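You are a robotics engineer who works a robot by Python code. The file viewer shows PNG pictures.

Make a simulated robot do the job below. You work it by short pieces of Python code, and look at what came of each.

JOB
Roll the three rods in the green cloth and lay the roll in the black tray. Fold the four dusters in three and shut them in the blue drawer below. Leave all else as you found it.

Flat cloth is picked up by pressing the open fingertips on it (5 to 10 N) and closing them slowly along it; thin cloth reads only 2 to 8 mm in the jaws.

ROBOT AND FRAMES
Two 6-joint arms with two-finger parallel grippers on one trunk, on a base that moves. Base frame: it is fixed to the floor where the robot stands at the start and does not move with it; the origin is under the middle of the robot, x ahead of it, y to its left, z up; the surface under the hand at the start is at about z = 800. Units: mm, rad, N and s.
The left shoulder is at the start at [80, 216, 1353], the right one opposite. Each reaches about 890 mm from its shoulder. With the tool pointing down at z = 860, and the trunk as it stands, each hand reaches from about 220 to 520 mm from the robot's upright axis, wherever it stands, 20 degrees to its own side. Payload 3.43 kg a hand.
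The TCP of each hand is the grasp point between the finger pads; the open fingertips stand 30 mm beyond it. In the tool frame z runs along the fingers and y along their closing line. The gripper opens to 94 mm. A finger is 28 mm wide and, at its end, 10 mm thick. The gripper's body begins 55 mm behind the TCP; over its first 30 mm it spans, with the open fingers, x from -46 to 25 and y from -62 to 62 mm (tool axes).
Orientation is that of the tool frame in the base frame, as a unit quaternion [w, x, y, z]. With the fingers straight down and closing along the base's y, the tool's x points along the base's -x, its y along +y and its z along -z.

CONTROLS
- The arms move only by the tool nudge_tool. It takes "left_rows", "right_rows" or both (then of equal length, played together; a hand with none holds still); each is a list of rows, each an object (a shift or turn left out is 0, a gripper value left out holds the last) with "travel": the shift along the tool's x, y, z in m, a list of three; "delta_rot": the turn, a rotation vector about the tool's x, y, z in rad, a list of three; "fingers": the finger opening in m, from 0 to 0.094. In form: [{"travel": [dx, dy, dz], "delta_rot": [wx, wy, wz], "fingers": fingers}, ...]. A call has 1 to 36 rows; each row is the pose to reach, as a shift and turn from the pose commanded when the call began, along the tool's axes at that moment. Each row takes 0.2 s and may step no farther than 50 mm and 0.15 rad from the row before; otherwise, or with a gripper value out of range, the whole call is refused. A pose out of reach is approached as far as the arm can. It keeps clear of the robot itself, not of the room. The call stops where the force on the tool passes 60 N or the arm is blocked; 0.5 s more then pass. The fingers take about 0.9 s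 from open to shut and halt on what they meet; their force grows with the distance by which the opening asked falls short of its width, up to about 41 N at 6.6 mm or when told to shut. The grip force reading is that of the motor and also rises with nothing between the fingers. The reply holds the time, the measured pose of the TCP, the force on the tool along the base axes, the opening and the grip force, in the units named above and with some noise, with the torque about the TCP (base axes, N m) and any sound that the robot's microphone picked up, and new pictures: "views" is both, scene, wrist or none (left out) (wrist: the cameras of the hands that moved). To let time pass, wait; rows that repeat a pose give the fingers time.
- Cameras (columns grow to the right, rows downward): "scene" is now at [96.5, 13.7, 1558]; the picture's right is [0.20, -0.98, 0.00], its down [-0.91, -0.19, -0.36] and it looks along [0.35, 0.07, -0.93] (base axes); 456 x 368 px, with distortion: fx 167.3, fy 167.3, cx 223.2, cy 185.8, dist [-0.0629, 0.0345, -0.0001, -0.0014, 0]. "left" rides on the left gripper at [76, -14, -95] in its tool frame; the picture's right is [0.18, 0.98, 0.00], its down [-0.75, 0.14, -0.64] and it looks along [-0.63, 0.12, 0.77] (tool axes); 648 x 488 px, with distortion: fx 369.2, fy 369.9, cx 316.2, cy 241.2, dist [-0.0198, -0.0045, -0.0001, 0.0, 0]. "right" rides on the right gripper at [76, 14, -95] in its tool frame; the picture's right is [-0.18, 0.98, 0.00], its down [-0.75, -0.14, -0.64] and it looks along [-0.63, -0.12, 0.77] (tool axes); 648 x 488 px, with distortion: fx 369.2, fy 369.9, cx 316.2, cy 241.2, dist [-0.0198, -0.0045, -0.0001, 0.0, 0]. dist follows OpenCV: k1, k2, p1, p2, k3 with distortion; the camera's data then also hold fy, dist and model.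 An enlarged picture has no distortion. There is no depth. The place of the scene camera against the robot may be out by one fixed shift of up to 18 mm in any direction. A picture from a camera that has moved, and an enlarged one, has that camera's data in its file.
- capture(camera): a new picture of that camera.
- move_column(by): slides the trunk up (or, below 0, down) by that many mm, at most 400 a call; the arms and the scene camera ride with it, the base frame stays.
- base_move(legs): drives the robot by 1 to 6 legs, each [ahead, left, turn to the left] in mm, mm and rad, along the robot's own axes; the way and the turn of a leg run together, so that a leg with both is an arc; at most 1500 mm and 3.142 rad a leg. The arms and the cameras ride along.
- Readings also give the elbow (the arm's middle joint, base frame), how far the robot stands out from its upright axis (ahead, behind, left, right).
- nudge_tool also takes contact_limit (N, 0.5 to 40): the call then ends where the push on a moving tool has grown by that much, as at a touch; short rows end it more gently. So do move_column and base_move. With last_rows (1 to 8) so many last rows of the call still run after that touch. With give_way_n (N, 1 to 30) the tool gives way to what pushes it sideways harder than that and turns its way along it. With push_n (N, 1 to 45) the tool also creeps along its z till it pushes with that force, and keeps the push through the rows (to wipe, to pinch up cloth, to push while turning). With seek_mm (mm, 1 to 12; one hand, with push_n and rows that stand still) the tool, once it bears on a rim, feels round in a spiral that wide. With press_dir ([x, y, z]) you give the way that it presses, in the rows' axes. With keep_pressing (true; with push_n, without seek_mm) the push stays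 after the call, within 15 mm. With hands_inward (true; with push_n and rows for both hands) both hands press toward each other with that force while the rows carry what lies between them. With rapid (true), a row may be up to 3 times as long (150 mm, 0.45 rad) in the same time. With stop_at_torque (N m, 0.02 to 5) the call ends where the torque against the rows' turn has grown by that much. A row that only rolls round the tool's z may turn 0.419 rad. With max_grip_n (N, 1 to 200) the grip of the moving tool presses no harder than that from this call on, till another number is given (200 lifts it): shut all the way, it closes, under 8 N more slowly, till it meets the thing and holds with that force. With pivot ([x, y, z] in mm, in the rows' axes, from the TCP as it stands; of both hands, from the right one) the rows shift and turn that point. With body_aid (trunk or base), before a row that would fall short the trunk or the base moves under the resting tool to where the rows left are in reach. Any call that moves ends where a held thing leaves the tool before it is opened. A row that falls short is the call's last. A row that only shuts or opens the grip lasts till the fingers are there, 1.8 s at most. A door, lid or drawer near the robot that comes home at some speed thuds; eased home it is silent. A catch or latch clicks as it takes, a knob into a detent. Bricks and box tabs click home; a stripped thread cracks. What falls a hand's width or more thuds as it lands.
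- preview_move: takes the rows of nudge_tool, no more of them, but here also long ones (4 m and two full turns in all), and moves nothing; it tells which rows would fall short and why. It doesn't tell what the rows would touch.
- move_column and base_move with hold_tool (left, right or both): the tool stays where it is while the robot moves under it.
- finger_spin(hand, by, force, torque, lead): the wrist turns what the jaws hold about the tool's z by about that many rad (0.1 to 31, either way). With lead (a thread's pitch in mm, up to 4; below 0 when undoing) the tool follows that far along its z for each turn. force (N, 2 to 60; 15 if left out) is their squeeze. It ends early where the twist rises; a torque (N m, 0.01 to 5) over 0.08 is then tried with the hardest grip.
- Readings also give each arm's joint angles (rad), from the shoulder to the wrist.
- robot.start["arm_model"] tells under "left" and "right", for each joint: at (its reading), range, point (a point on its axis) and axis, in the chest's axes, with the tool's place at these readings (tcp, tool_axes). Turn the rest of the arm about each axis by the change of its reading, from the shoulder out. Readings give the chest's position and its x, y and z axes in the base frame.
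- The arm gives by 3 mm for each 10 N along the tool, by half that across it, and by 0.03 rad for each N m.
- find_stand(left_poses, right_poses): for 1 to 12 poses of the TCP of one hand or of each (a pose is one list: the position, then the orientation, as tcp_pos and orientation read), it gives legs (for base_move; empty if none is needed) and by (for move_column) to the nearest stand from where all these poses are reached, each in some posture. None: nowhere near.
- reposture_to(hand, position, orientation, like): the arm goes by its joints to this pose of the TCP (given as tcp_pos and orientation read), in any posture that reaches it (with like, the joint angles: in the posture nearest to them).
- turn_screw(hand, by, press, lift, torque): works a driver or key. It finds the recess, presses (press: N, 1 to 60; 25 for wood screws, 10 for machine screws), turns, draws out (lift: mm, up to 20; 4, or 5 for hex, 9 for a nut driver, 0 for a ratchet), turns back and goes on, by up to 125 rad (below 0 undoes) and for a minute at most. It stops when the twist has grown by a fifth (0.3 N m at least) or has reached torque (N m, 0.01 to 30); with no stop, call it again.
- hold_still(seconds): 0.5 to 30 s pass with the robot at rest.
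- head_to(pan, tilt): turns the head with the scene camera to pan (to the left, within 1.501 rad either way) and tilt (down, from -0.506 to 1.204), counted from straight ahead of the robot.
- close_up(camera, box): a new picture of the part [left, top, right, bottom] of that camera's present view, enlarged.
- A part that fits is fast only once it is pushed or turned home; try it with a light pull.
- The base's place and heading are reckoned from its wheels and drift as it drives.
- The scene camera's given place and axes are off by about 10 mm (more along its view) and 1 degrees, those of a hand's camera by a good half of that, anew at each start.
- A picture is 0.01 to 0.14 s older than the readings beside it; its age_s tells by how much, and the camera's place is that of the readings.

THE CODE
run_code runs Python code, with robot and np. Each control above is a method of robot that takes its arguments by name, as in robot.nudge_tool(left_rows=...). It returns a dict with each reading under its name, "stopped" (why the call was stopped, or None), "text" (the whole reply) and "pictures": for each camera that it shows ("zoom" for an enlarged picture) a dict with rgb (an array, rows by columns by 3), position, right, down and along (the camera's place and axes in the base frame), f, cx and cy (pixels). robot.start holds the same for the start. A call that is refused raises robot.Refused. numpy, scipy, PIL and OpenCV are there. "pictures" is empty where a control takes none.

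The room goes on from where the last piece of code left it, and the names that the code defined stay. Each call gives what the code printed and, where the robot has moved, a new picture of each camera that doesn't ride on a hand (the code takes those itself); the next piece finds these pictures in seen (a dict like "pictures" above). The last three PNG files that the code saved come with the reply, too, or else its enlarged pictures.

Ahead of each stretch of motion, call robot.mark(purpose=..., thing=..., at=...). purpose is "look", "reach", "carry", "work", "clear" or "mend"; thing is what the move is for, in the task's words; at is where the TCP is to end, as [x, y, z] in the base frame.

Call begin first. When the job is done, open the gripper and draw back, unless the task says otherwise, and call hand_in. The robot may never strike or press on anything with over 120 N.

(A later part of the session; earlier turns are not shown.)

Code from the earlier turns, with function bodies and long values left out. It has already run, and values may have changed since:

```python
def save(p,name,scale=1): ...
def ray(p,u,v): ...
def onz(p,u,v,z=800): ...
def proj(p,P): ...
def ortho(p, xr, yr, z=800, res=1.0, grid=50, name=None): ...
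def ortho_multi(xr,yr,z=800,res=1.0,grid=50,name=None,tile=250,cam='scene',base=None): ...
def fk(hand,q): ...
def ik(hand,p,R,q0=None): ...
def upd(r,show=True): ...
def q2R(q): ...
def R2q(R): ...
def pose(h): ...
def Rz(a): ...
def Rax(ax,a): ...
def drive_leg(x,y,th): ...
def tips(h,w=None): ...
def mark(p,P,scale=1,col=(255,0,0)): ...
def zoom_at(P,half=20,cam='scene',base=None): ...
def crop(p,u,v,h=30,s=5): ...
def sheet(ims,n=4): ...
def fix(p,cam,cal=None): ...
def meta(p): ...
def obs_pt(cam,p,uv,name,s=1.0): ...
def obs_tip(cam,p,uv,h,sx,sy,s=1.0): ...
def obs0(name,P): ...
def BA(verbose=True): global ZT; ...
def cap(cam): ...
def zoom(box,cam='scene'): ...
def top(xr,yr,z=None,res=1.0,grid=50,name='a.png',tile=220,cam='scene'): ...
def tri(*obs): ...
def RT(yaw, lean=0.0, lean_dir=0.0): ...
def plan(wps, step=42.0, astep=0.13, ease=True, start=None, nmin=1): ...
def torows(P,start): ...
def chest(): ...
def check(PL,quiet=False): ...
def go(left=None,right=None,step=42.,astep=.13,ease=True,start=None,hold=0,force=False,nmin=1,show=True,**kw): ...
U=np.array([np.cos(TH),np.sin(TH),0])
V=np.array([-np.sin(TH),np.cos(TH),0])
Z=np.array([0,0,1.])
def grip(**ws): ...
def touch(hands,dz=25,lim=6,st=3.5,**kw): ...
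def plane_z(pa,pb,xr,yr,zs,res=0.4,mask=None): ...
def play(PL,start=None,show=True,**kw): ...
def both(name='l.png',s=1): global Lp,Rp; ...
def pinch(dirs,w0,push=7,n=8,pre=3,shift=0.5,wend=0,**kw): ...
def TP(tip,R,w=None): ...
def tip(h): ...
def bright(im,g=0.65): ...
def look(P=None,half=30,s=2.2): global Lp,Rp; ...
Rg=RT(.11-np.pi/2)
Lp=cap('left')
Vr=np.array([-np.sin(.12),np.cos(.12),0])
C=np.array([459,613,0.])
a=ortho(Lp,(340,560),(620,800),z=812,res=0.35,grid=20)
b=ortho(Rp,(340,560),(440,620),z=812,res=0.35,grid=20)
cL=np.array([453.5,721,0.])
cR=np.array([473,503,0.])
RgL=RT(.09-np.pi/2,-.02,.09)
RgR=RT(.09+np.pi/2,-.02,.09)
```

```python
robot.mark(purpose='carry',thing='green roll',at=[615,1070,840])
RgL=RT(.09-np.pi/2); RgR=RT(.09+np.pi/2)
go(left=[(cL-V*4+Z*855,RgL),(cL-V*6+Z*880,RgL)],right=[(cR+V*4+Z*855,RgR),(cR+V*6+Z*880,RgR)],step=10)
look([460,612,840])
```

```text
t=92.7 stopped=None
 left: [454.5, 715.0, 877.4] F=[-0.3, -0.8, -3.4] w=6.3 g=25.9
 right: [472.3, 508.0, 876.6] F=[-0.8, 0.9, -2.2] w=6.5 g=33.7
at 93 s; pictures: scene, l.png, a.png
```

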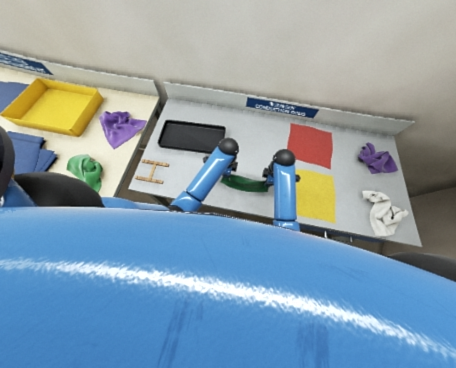

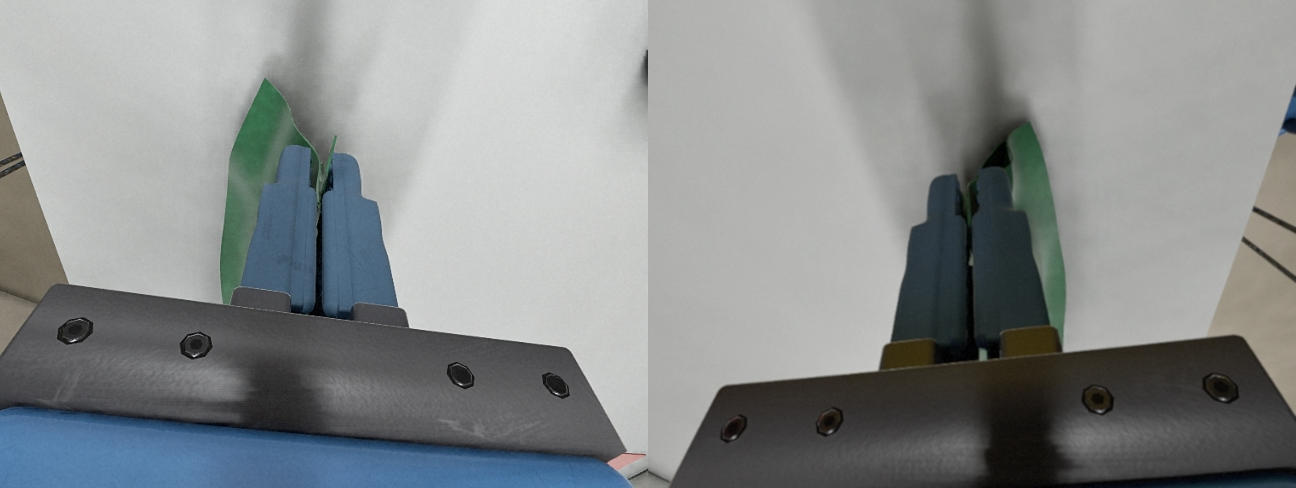

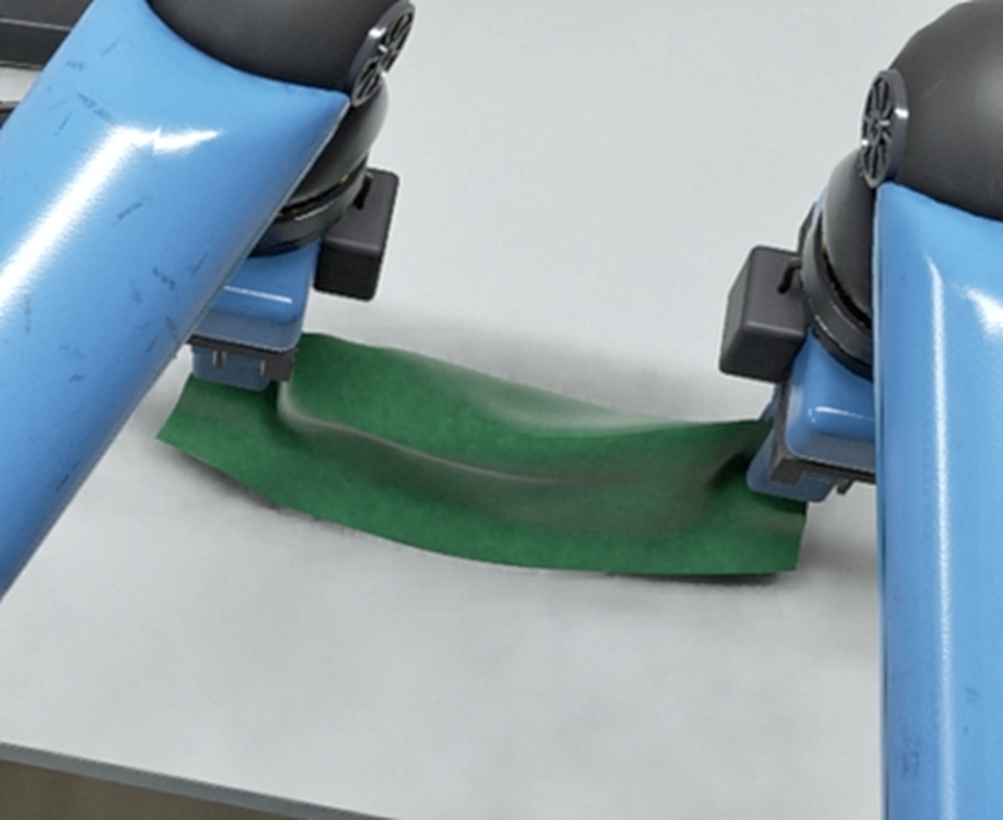

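```python
go(left=[(cL-V*3+Z*922,RgL)],right=[(cR+V*1+Z*928,RgR)],step=12,hold=2)
look([460,612,880],half=32)
```

```text
t=94.6 stopped=None
 left: [453.5, 718.4, 922.3] F=[-0.6, 0.8, 0.1] w=6.3 g=25.6
 right: [473.0, 505.1, 927.8] F=[-1.0, 0.1, -1.8] w=6.5 g=33.8
at 96 s; pictures: scene, l.png, a.png
```

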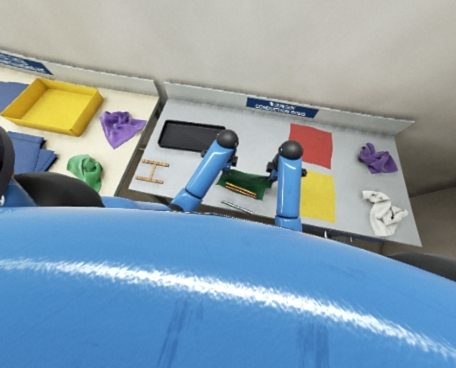

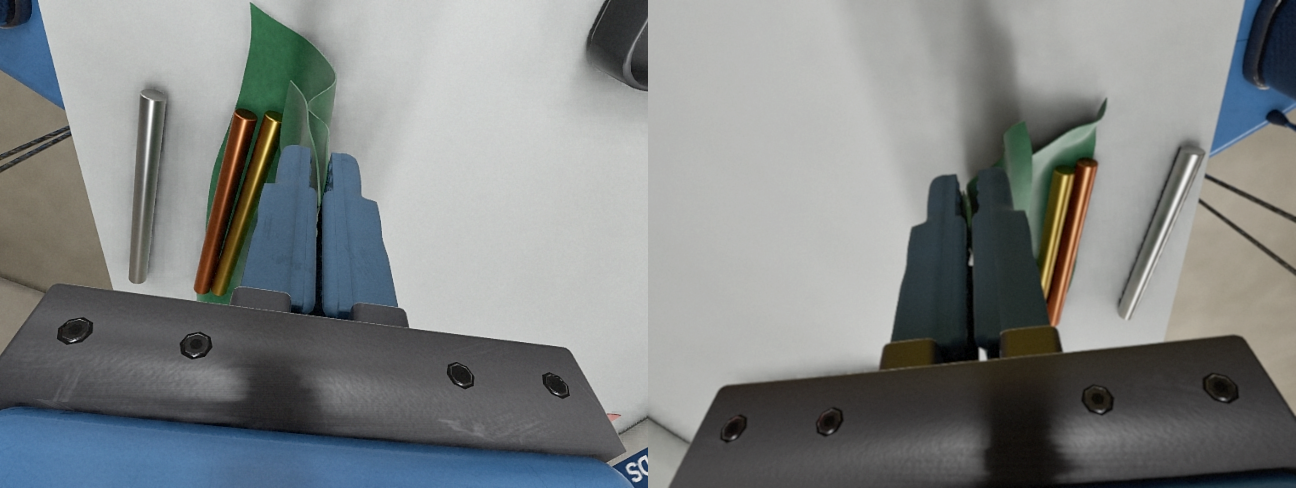

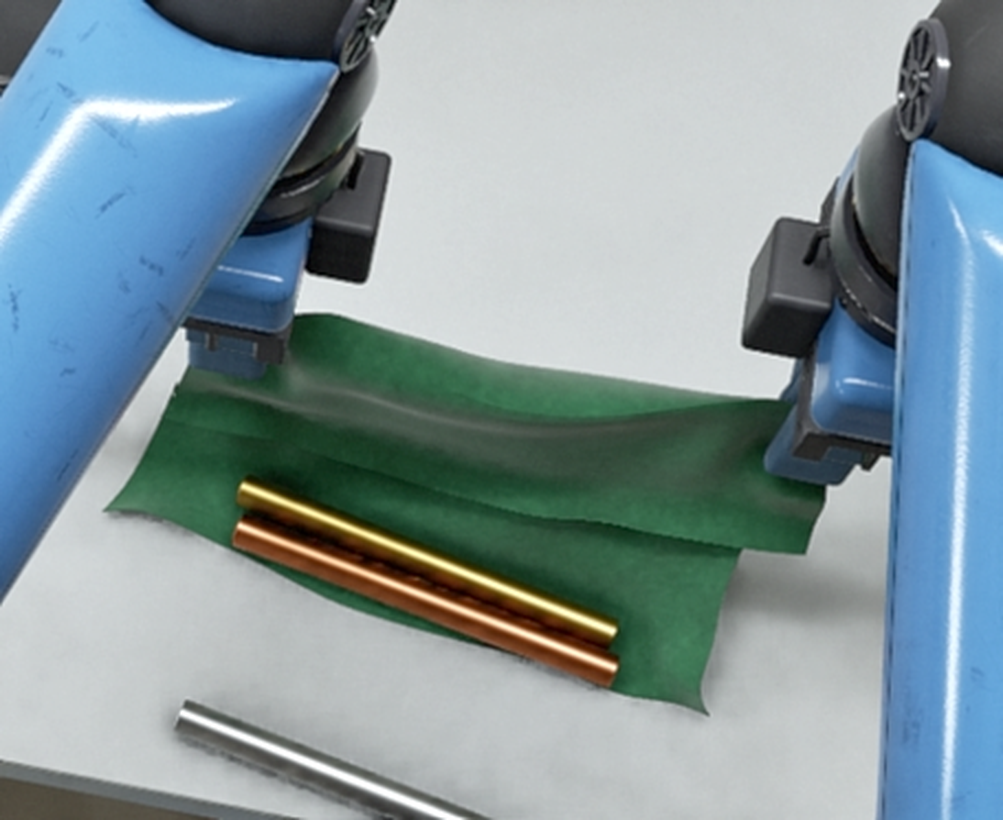

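```python
top((290,560),(440,820),z=808,res=0.4,grid=20,name='a.png');
a=ortho(Lp,(290,560),(560,820),z=808,res=0.45,grid=20); b=ortho(Rp,(290,560),(440,700),z=808,res=0.45,grid=20); save(bright(np.hstack([a,b])),'b.png')
a=zoom([150,0,480,250],'left'); b=zoom([200,40,530,290],'right')
save(bright(np.hstack([a['rgb'][:480],b['rgb'][:480]])),'l.png')
print(tip('left'),tip('right'))
```

```text
[453.5 718.4 892.3] [472.96310553 504.97101935 897.80029996]
at 96 s; pictures: a.png, b.png, l.png
```

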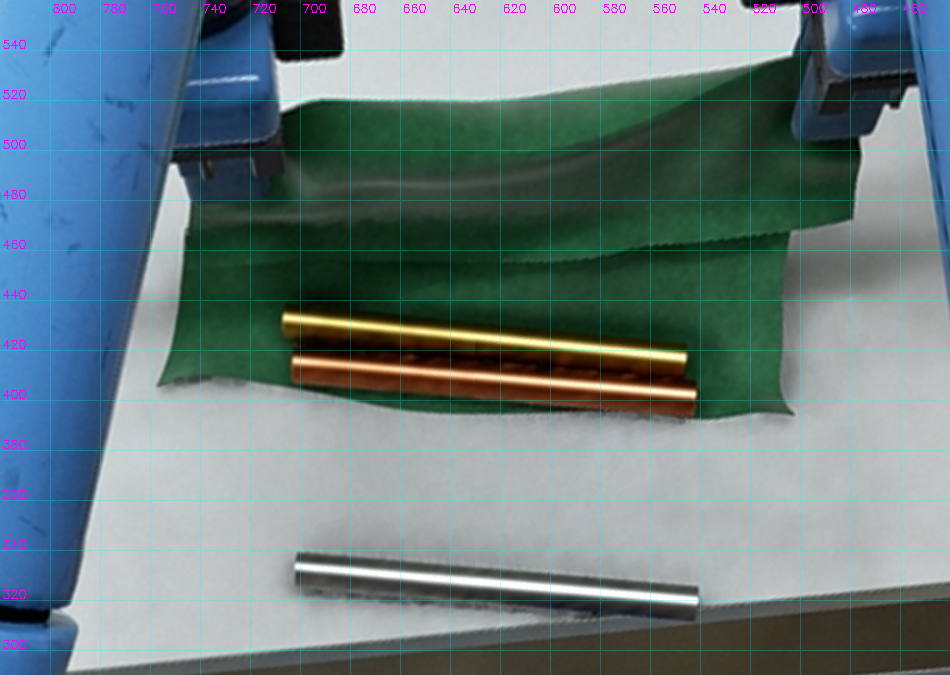

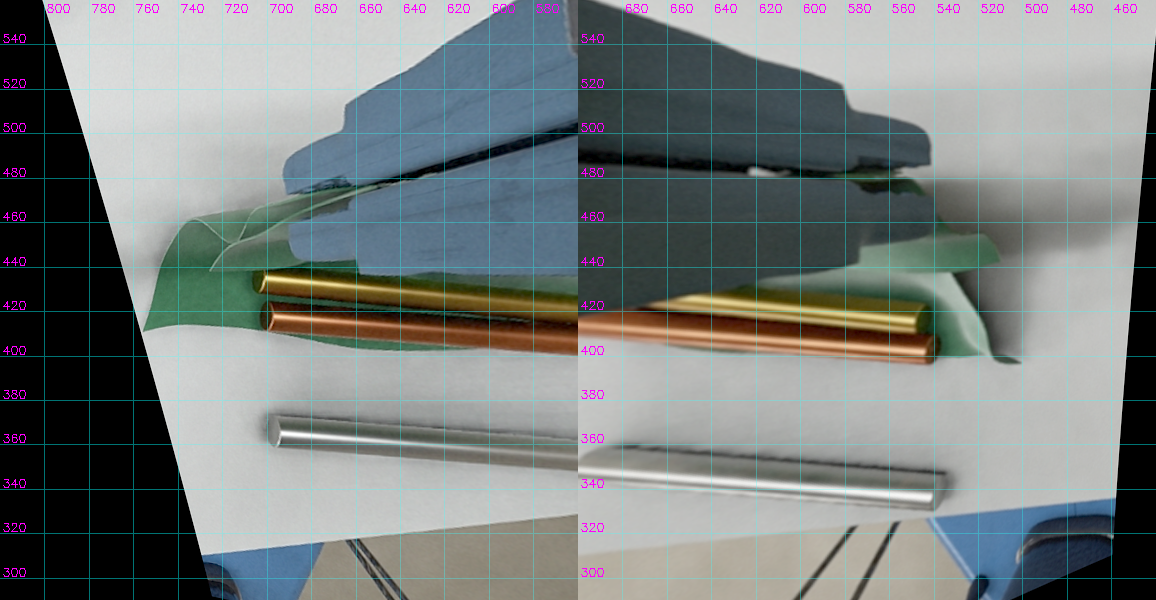

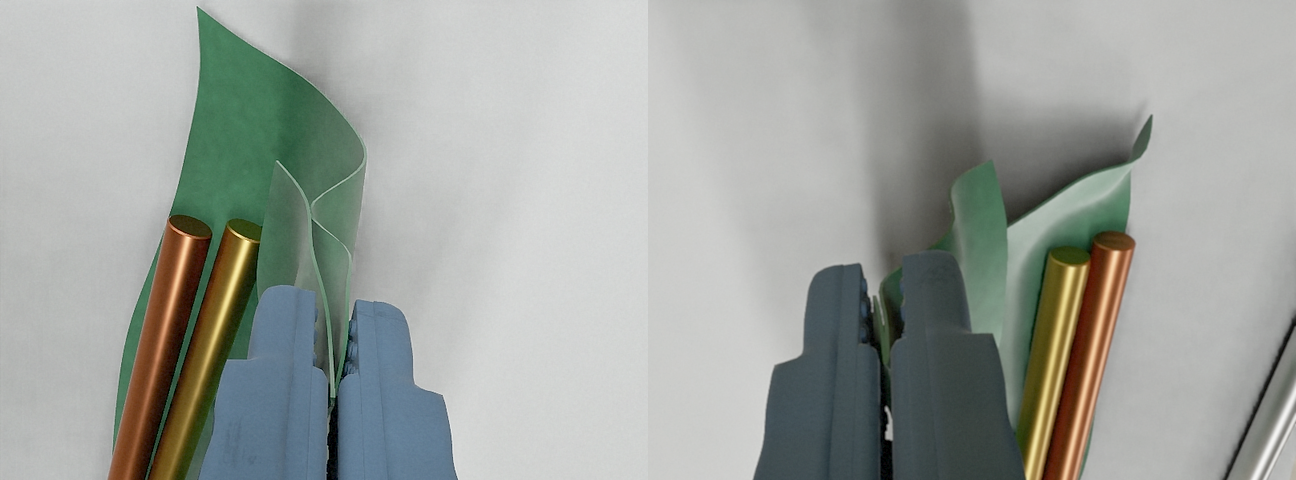

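```python
Lp=cap('left'); Rp=cap('right')
a=ortho(Lp,(270,460),(560,820),z=807,res=0.45,grid=20); b=ortho(Rp,(270,460),(440,700),z=807,res=0.45,grid=20); save(bright(np.hstack([a,b])),'b.png')
top((280,460),(480,760),z=807,res=0.3,grid=10,name='a.png');
r=robot.capture(camera='scene'); print(r['text'][:200])
```

```text
taken
at 96 s; pictures: b.png, a.png
```

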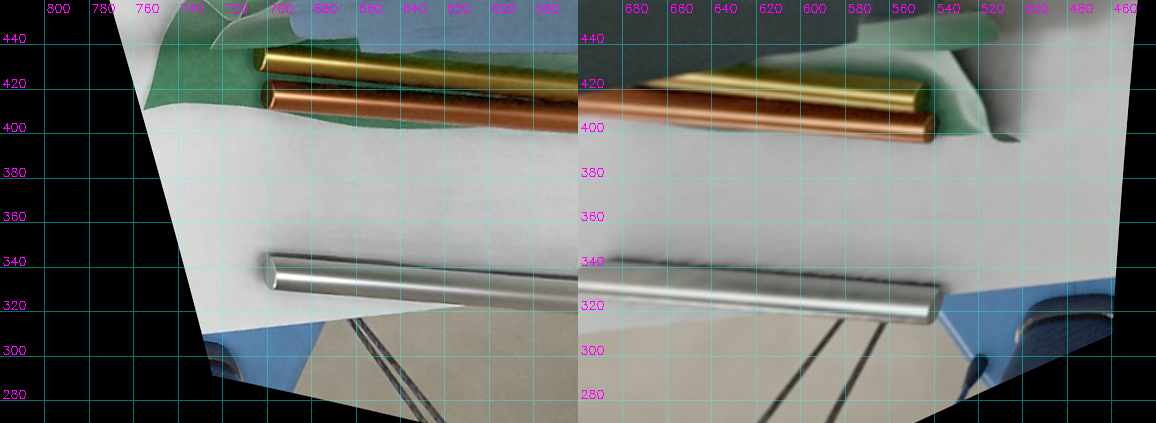

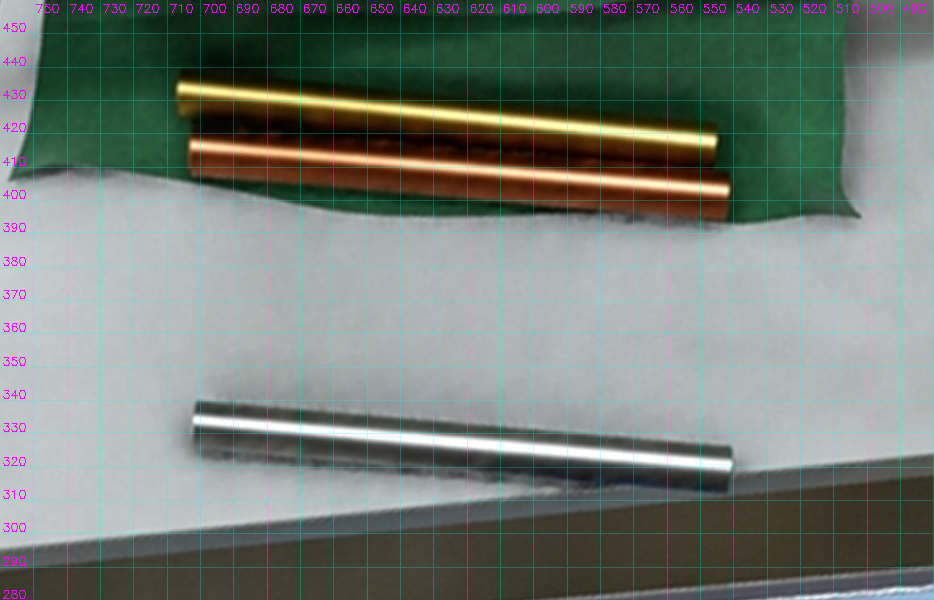

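```python
robot.mark(purpose='mend',thing='green cloth',at=[545,735,860])
def RH(h,th,l=0): return RT(th+(-np.pi/2 if h=='left' else np.pi/2),l,th)
WL=[TP([487,724,880],RH('left',.05,-.1),0),TP([513,730,853],RH('left',0,-.25),0),TP([526,733,826],RH('left',-.03,-.35),0)]
WR=[TP([497,511,880],RH('right',.05,-.1),0),TP([513,517,853],RH('right',0,-.25),0),TP([522,520,826],RH('right',-.03,-.35),0)]
go(left=WL,right=WR,step=14)
look([470,622,820],half=34)
```

```text
t=98.1 stopped=None
 left: [536.3, 732.1, 854.6] F=[0.0, 0.0, 0.3] w=6.3 g=25.6
 right: [532.4, 519.5, 854.7] F=[-1.5, 2.1, -1.7] w=6.5 g=33.7
at 98 s; pictures: scene, l.png, a.png
```

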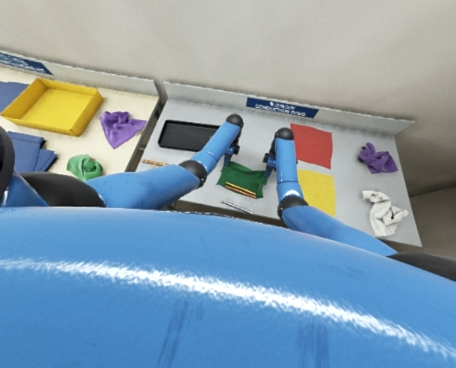

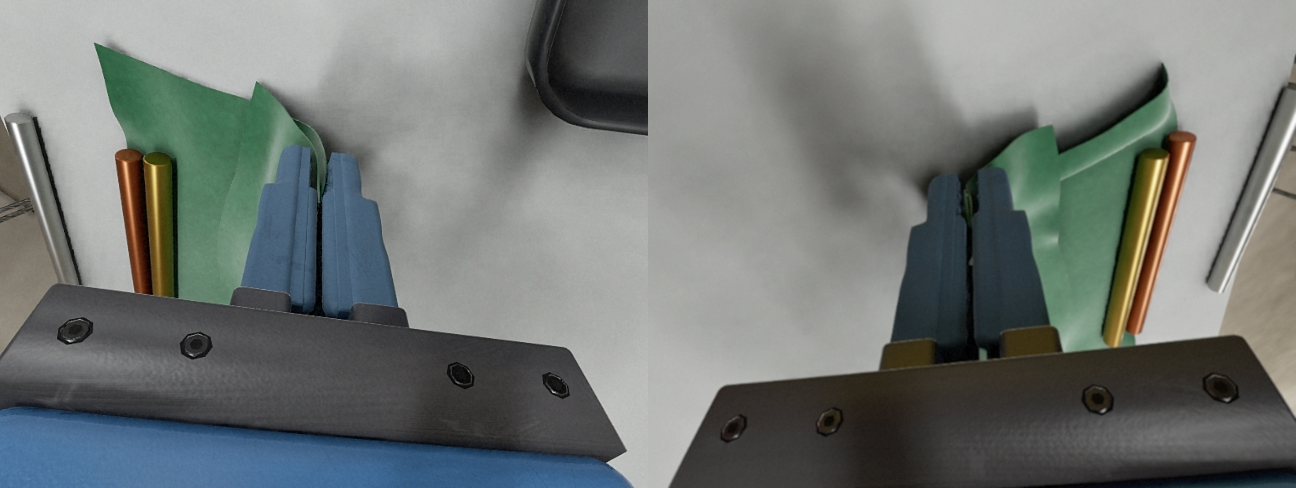

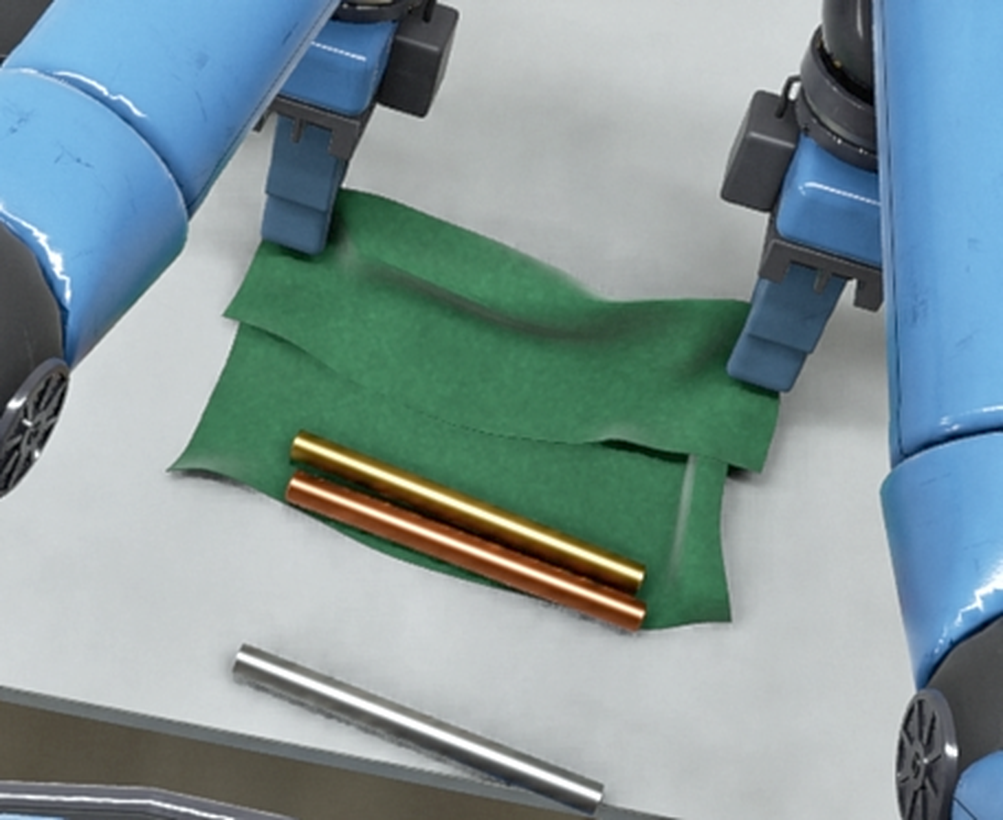

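```python
t0={h:tip(h) for h in('left','right')}
seq=[(0,0,-.35,14),(2,3,-.35,32),(8,7,-.33,50),(16,16,-.3,60),(22,34,-.25,60)]
PL={h:[TP(t0[h]+np.array([u,0,z]),RH(h,-.03,l),w) for u,z,l,w in seq] for h in t0}
robot.mark(purpose='mend',thing='aluminium rod',at=[328,621,832])
play(PL,show=False)
Ra_=RH('left',-.084)
go(left=[([470,700,905],RH('left',-.05,-.1),50),([345,630,890],Ra_,42),([328,621,862],Ra_,42)],
   right=[([540,490,900],RH('right',-.03,-.1),40),([520,450,905],RH('right',-.03,0),36),([500,440,905],RH('right',-.03,0),36)],step=36)
look()
a=ortho(Lp,(270,460),(520,780),z=807,res=0.35,grid=10); save(bright(a),'b.png')
top((290,640),(440,820),z=803,res=0.45,grid=20,name='a.png');
```

```text
t=101.8 stopped=None
 left: [328.2, 621.4, 861.4] F=[-0.1, -0.3, 1.4] w=42.2 g=0.0
 right: [499.7, 439.9, 904.6] F=[-0.2, 1.0, -1.8] w=35.3 g=0.1
at 102 s; pictures: scene, l.png, b.png, a.png
```

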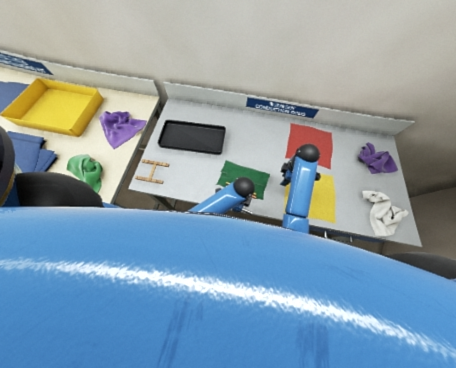

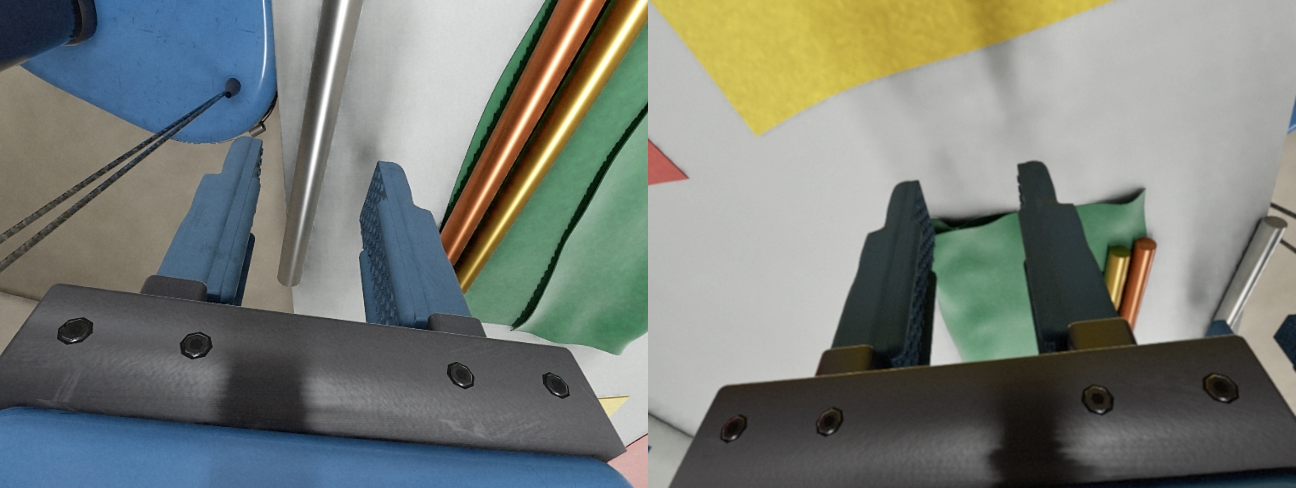

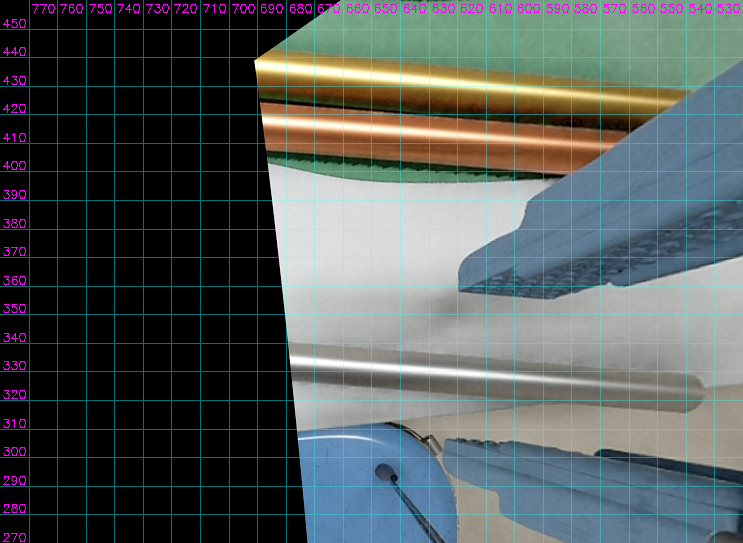

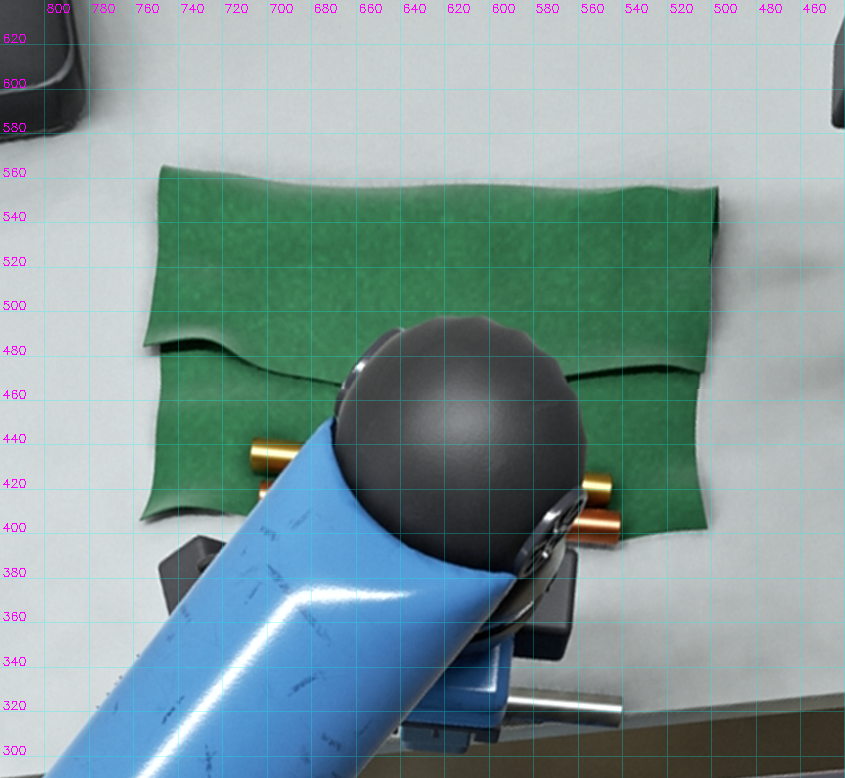

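```python
go(left=[([329,622,832],Ra_,40)],step=12,show=False)
grip(left=0)
Rb_=RH('left',-.06)
go(left=[([338,622,846],Ra_),([368,624,845],Rb_),([380,625,835],Rb_)],step=16,show=False)
go(left=[([417,625,834.5],Rb_)],step=5,hold=1)
look([440,625,810],half=30)
a=ortho(Lp,(350,520),(520,780),z=808,res=0.35,grid=10); save(bright(a),'b.png')
```

```text
t=103.8 stopped=None
 left: [328.6, 621.2, 832.1] F=[-0.6, 1.4, 0.6] w=12.8 g=41.2
 right: [499.9, 440.1, 904.1] F=[-0.5, 0.9, -1.2] w=35.3 g=0.0
t=107.3 stopped=None
 left: [416.6, 625.8, 835.0] F=[-1.3, 0.4, -1.0] w=12.7 g=41.3
 right: [499.9, 440.0, 904.1] F=[-0.5, 1.0, -1.2] w=35.3 g=0.0
at 107 s; pictures: scene, l.png, a.png, b.png
```

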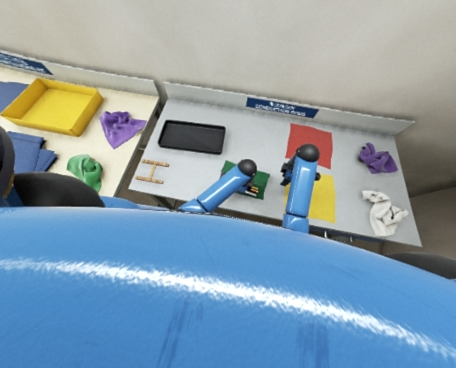

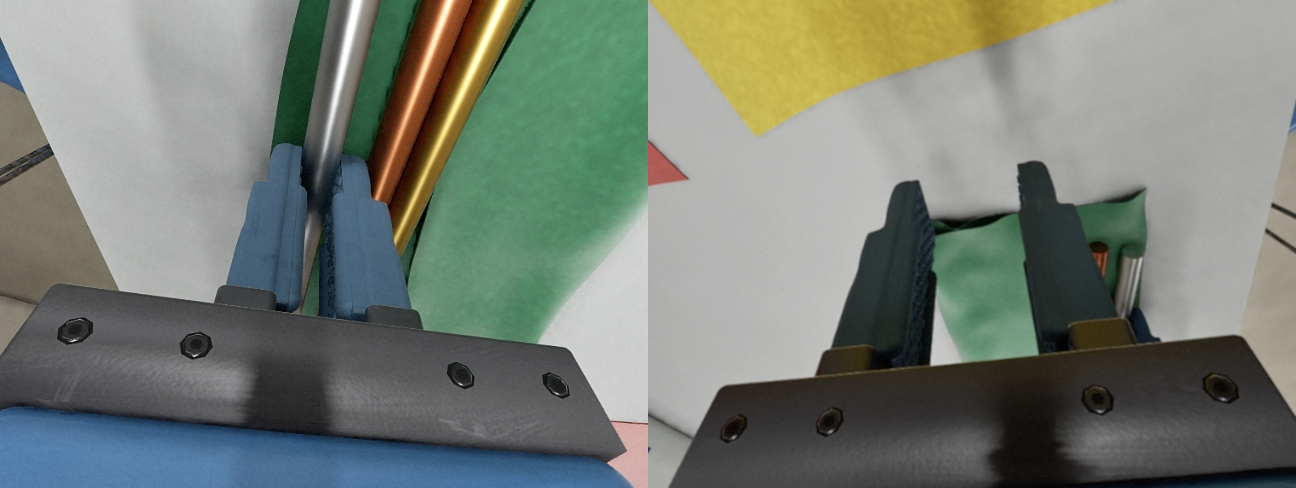

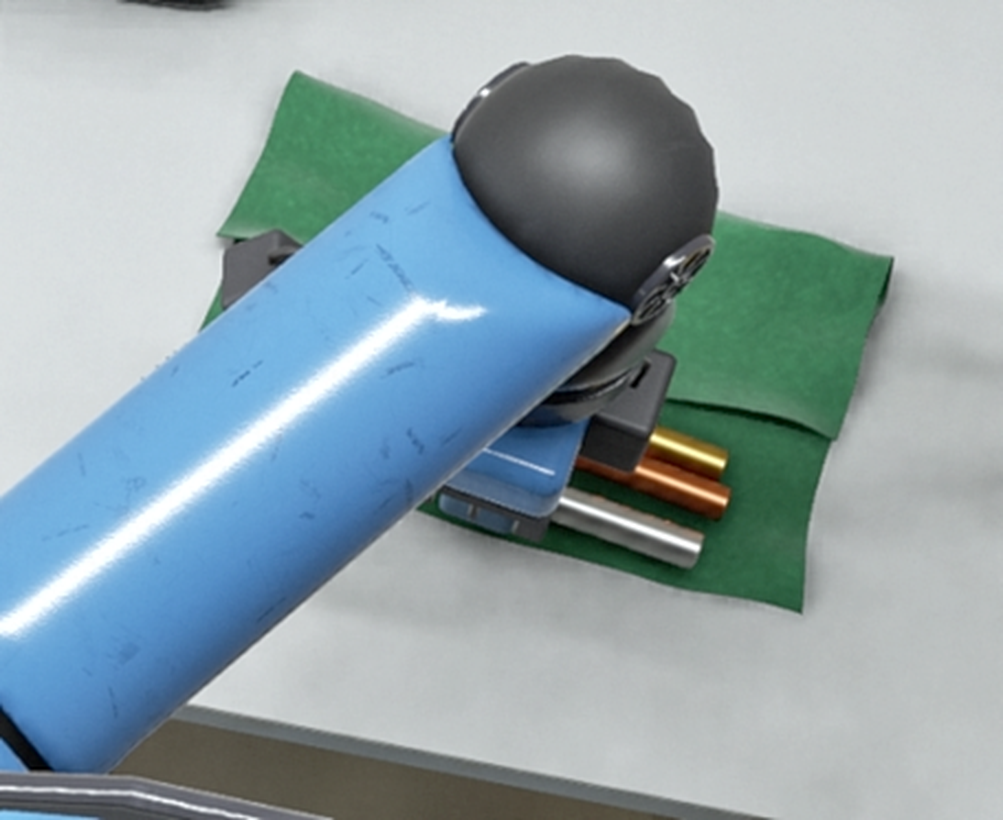

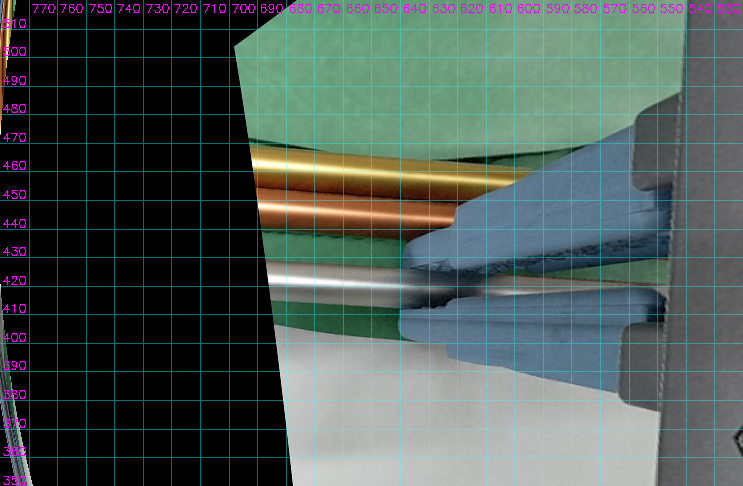

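```python
go(left=[([417,625.5,833],Rb_)],step=5,show=False)
grip(left=18)
eL=np.array([485,729,0.]); eR=np.array([474,525,0.]); th=-.04; Uq=np.array([np.cos(th),np.sin(th),0])
robot.mark(purpose='mend',thing='folded-back edge of the green cloth',at=[495,729,834])
p=pose('left')[0]
go(left=[(p+Z*32,Rb_,18),([470,700,880],RH('left',th),30),(eL+Uq*9+Z*855,RH('left',th,.02),32)],
   right=[([497,447,903],RH('right',th),32),([488,500,882],RH('right',th),32),(eR+Uq*9+Z*855,RH('right',th,.02),32)],step=28)
look()
a=ortho(Lp,(380,600),(620,800),z=805,res=0.35,grid=10); b=ortho(Rp,(380,600),(460,640),z=805,res=0.35,grid=10); save(bright(np.hstack([a,b])),'b.png')
```

```text
t=108.7 stopped=None
 left: [417.2, 625.2, 832.6] F=[-1.4, 0.1, 0.0] w=17.7 g=0.1
 right: [499.9, 440.0, 904.0] F=[-0.6, 1.0, -1.2] w=35.3 g=0.1
t=110.8 stopped=None
 left: [493.8, 728.4, 855.5] F=[-0.8, -0.7, -0.5] w=30.7 g=0.0
 right: [482.5, 524.8, 855.0] F=[-0.7, 0.6, -1.1] w=32.3 g=0.0
at 111 s; pictures: scene, l.png, b.png
```

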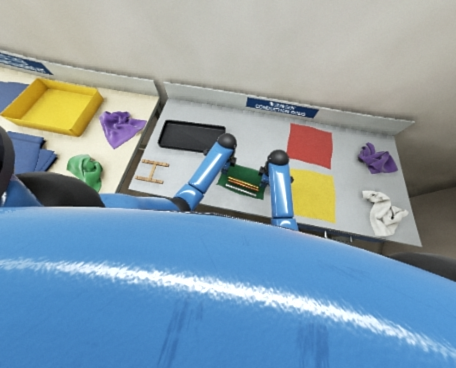

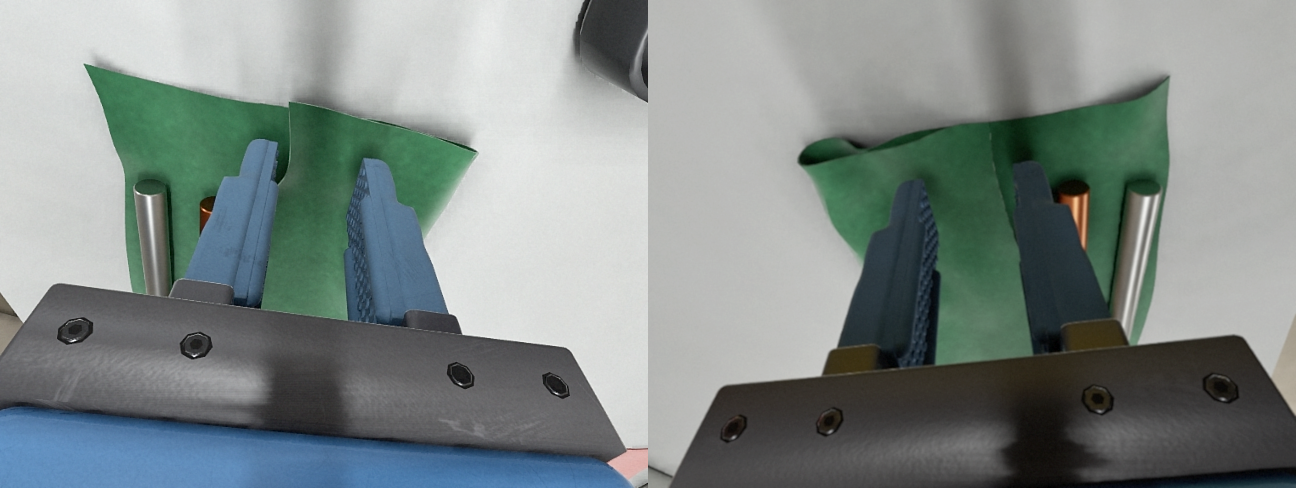

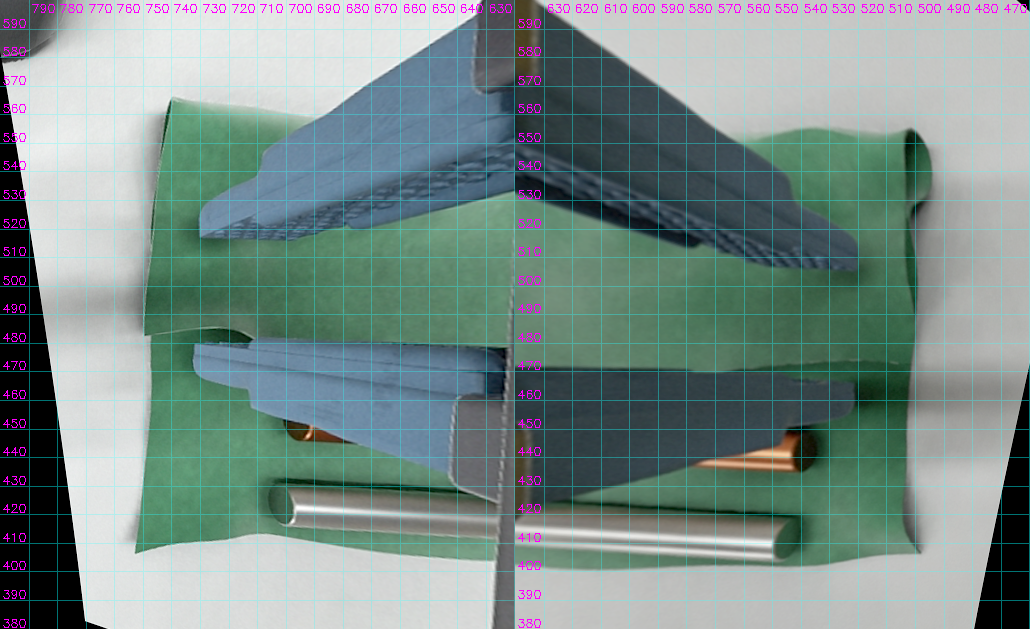

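```python
go(left=[([493.5,731,834.5],RH('left',th,.02),32)],right=[([483,524,834],RH('right',th,.02),32)],step=10)
a=np.hstack([cap('left')['rgb'],cap('right')['rgb']]); save(bright(a,.8),'b.png')
PL={}
for h in('left','right'):
    p,R=pose(h); PL[h]=[(p+Uq*(32-max(w,3))*.5,R,w) for w in (27,21,15,9,3,0,0,0)]
play(PL)
look([480,625,810],half=30)
```

```text
t=112.1 stopped=None
 left: [493.2, 730.9, 834.0] F=[-0.7, -0.3, -0.1] w=30.7 g=0.0
 right: [483.4, 523.9, 833.8] F=[-1.2, 0.6, -1.5] w=32.5 g=0.1
t=114.5 stopped=None
 left: [507.6, 730.7, 834.7] F=[-1.2, 0.5, -0.5] w=1.6 g=41.1
 right: [497.8, 523.6, 834.5] F=[-2.4, 1.9, -0.4] w=1.6 g=41.1
at 115 s; pictures: scene, b.png, l.png, a.png
```

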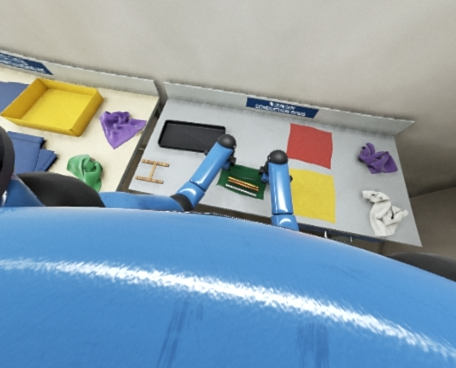

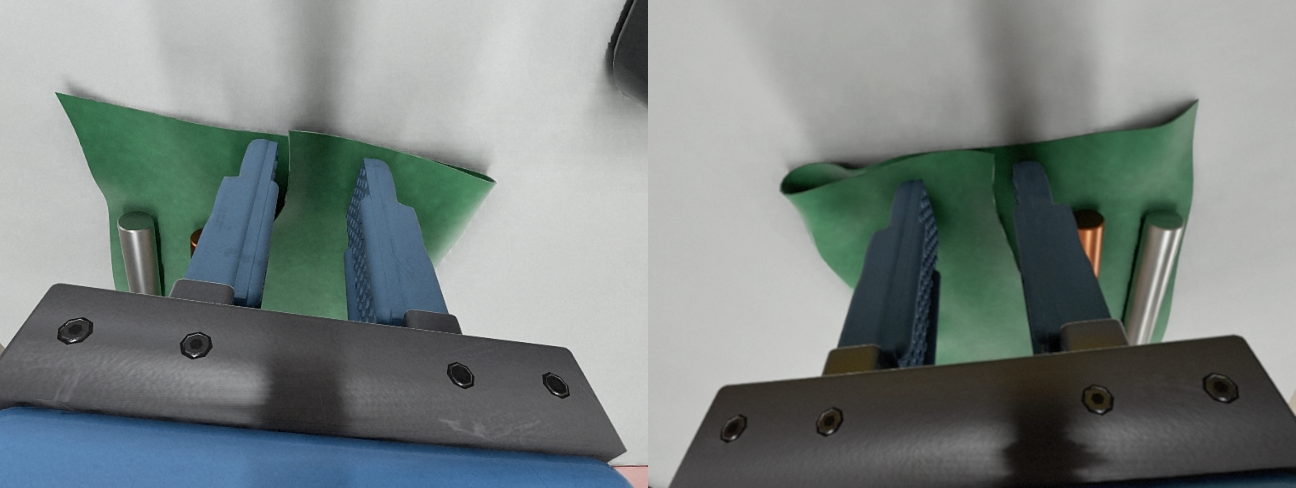

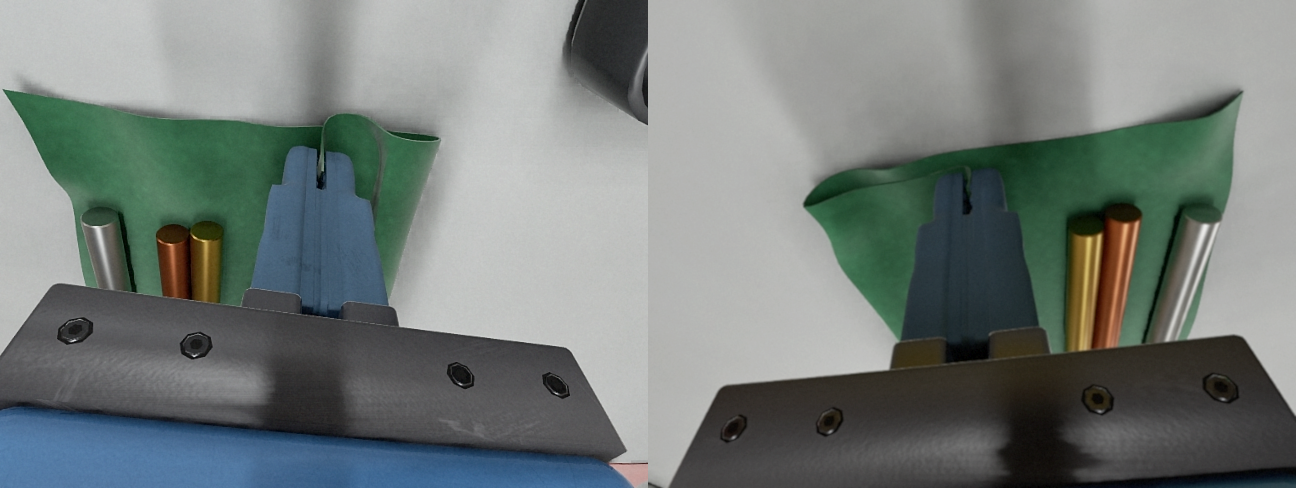

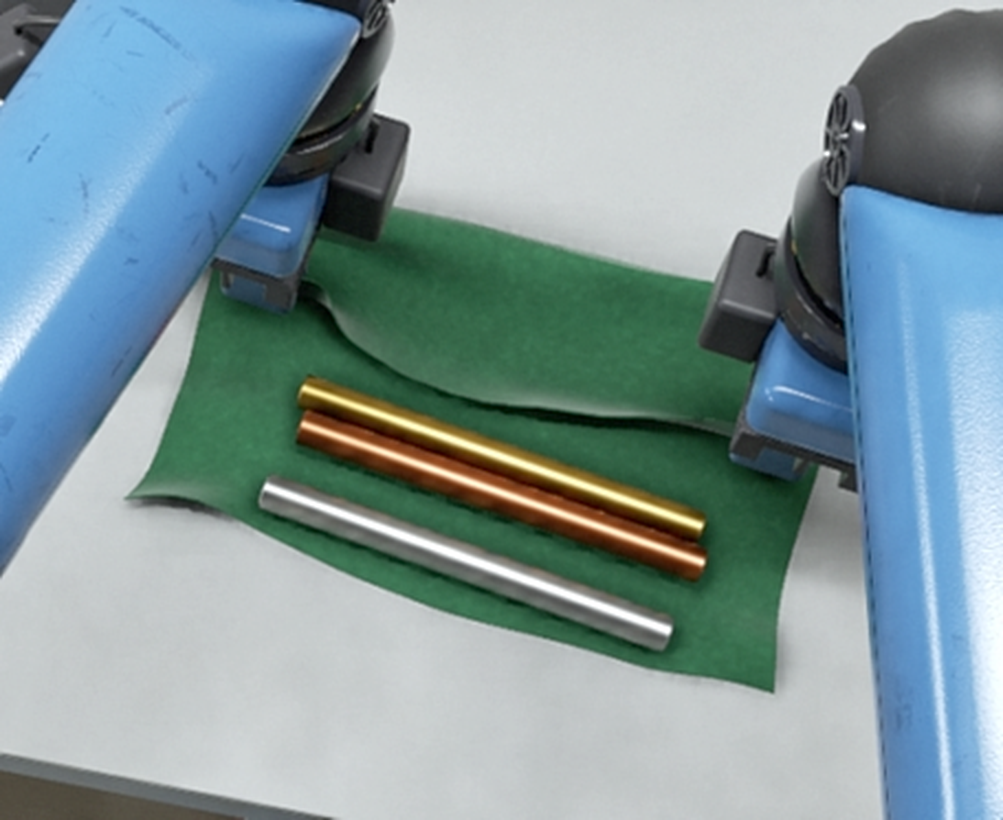

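```python
base={'left':np.array([409,735,802.]),'right':np.array([403,527.5,802.])}
arc=[(103,22,0),(132,50,0),(172,55,0),(208,34,0),(226,13,0)]
W={h:[TP(base[h]+Uq*u+Z*z,RH(h,th,l),0) for u,z,l in arc] for h in base}
PL=plan(W,step=24)
for h in PL: PL[h]+=[TP(base[h]+Uq*u+Z*z,RH(h,th,l),w) for u,z,l,w in[(227,11,0,12),(232,9,.02,24),(243,8,.07,30),(258,8,.14,30),(270,16,.2,30),(268,40,.2,30)]]
robot.mark(purpose='mend',thing='green cloth',at=[670,724,872])
print(check(PL)); play(PL)
look()
top((340,700),(440,820),z=803,res=0.45,grid=20,name='a.png');
```

```text
True
t=118.1 stopped=None
 left: [671.2, 724.5, 869.9] F=[0.3, -0.3, -1.2] w=30.4 g=0.0
 right: [665.1, 515.9, 871.5] F=[0.4, 0.2, -2.8] w=30.2 g=0.1
at 118 s; pictures: scene, l.png, a.png
```

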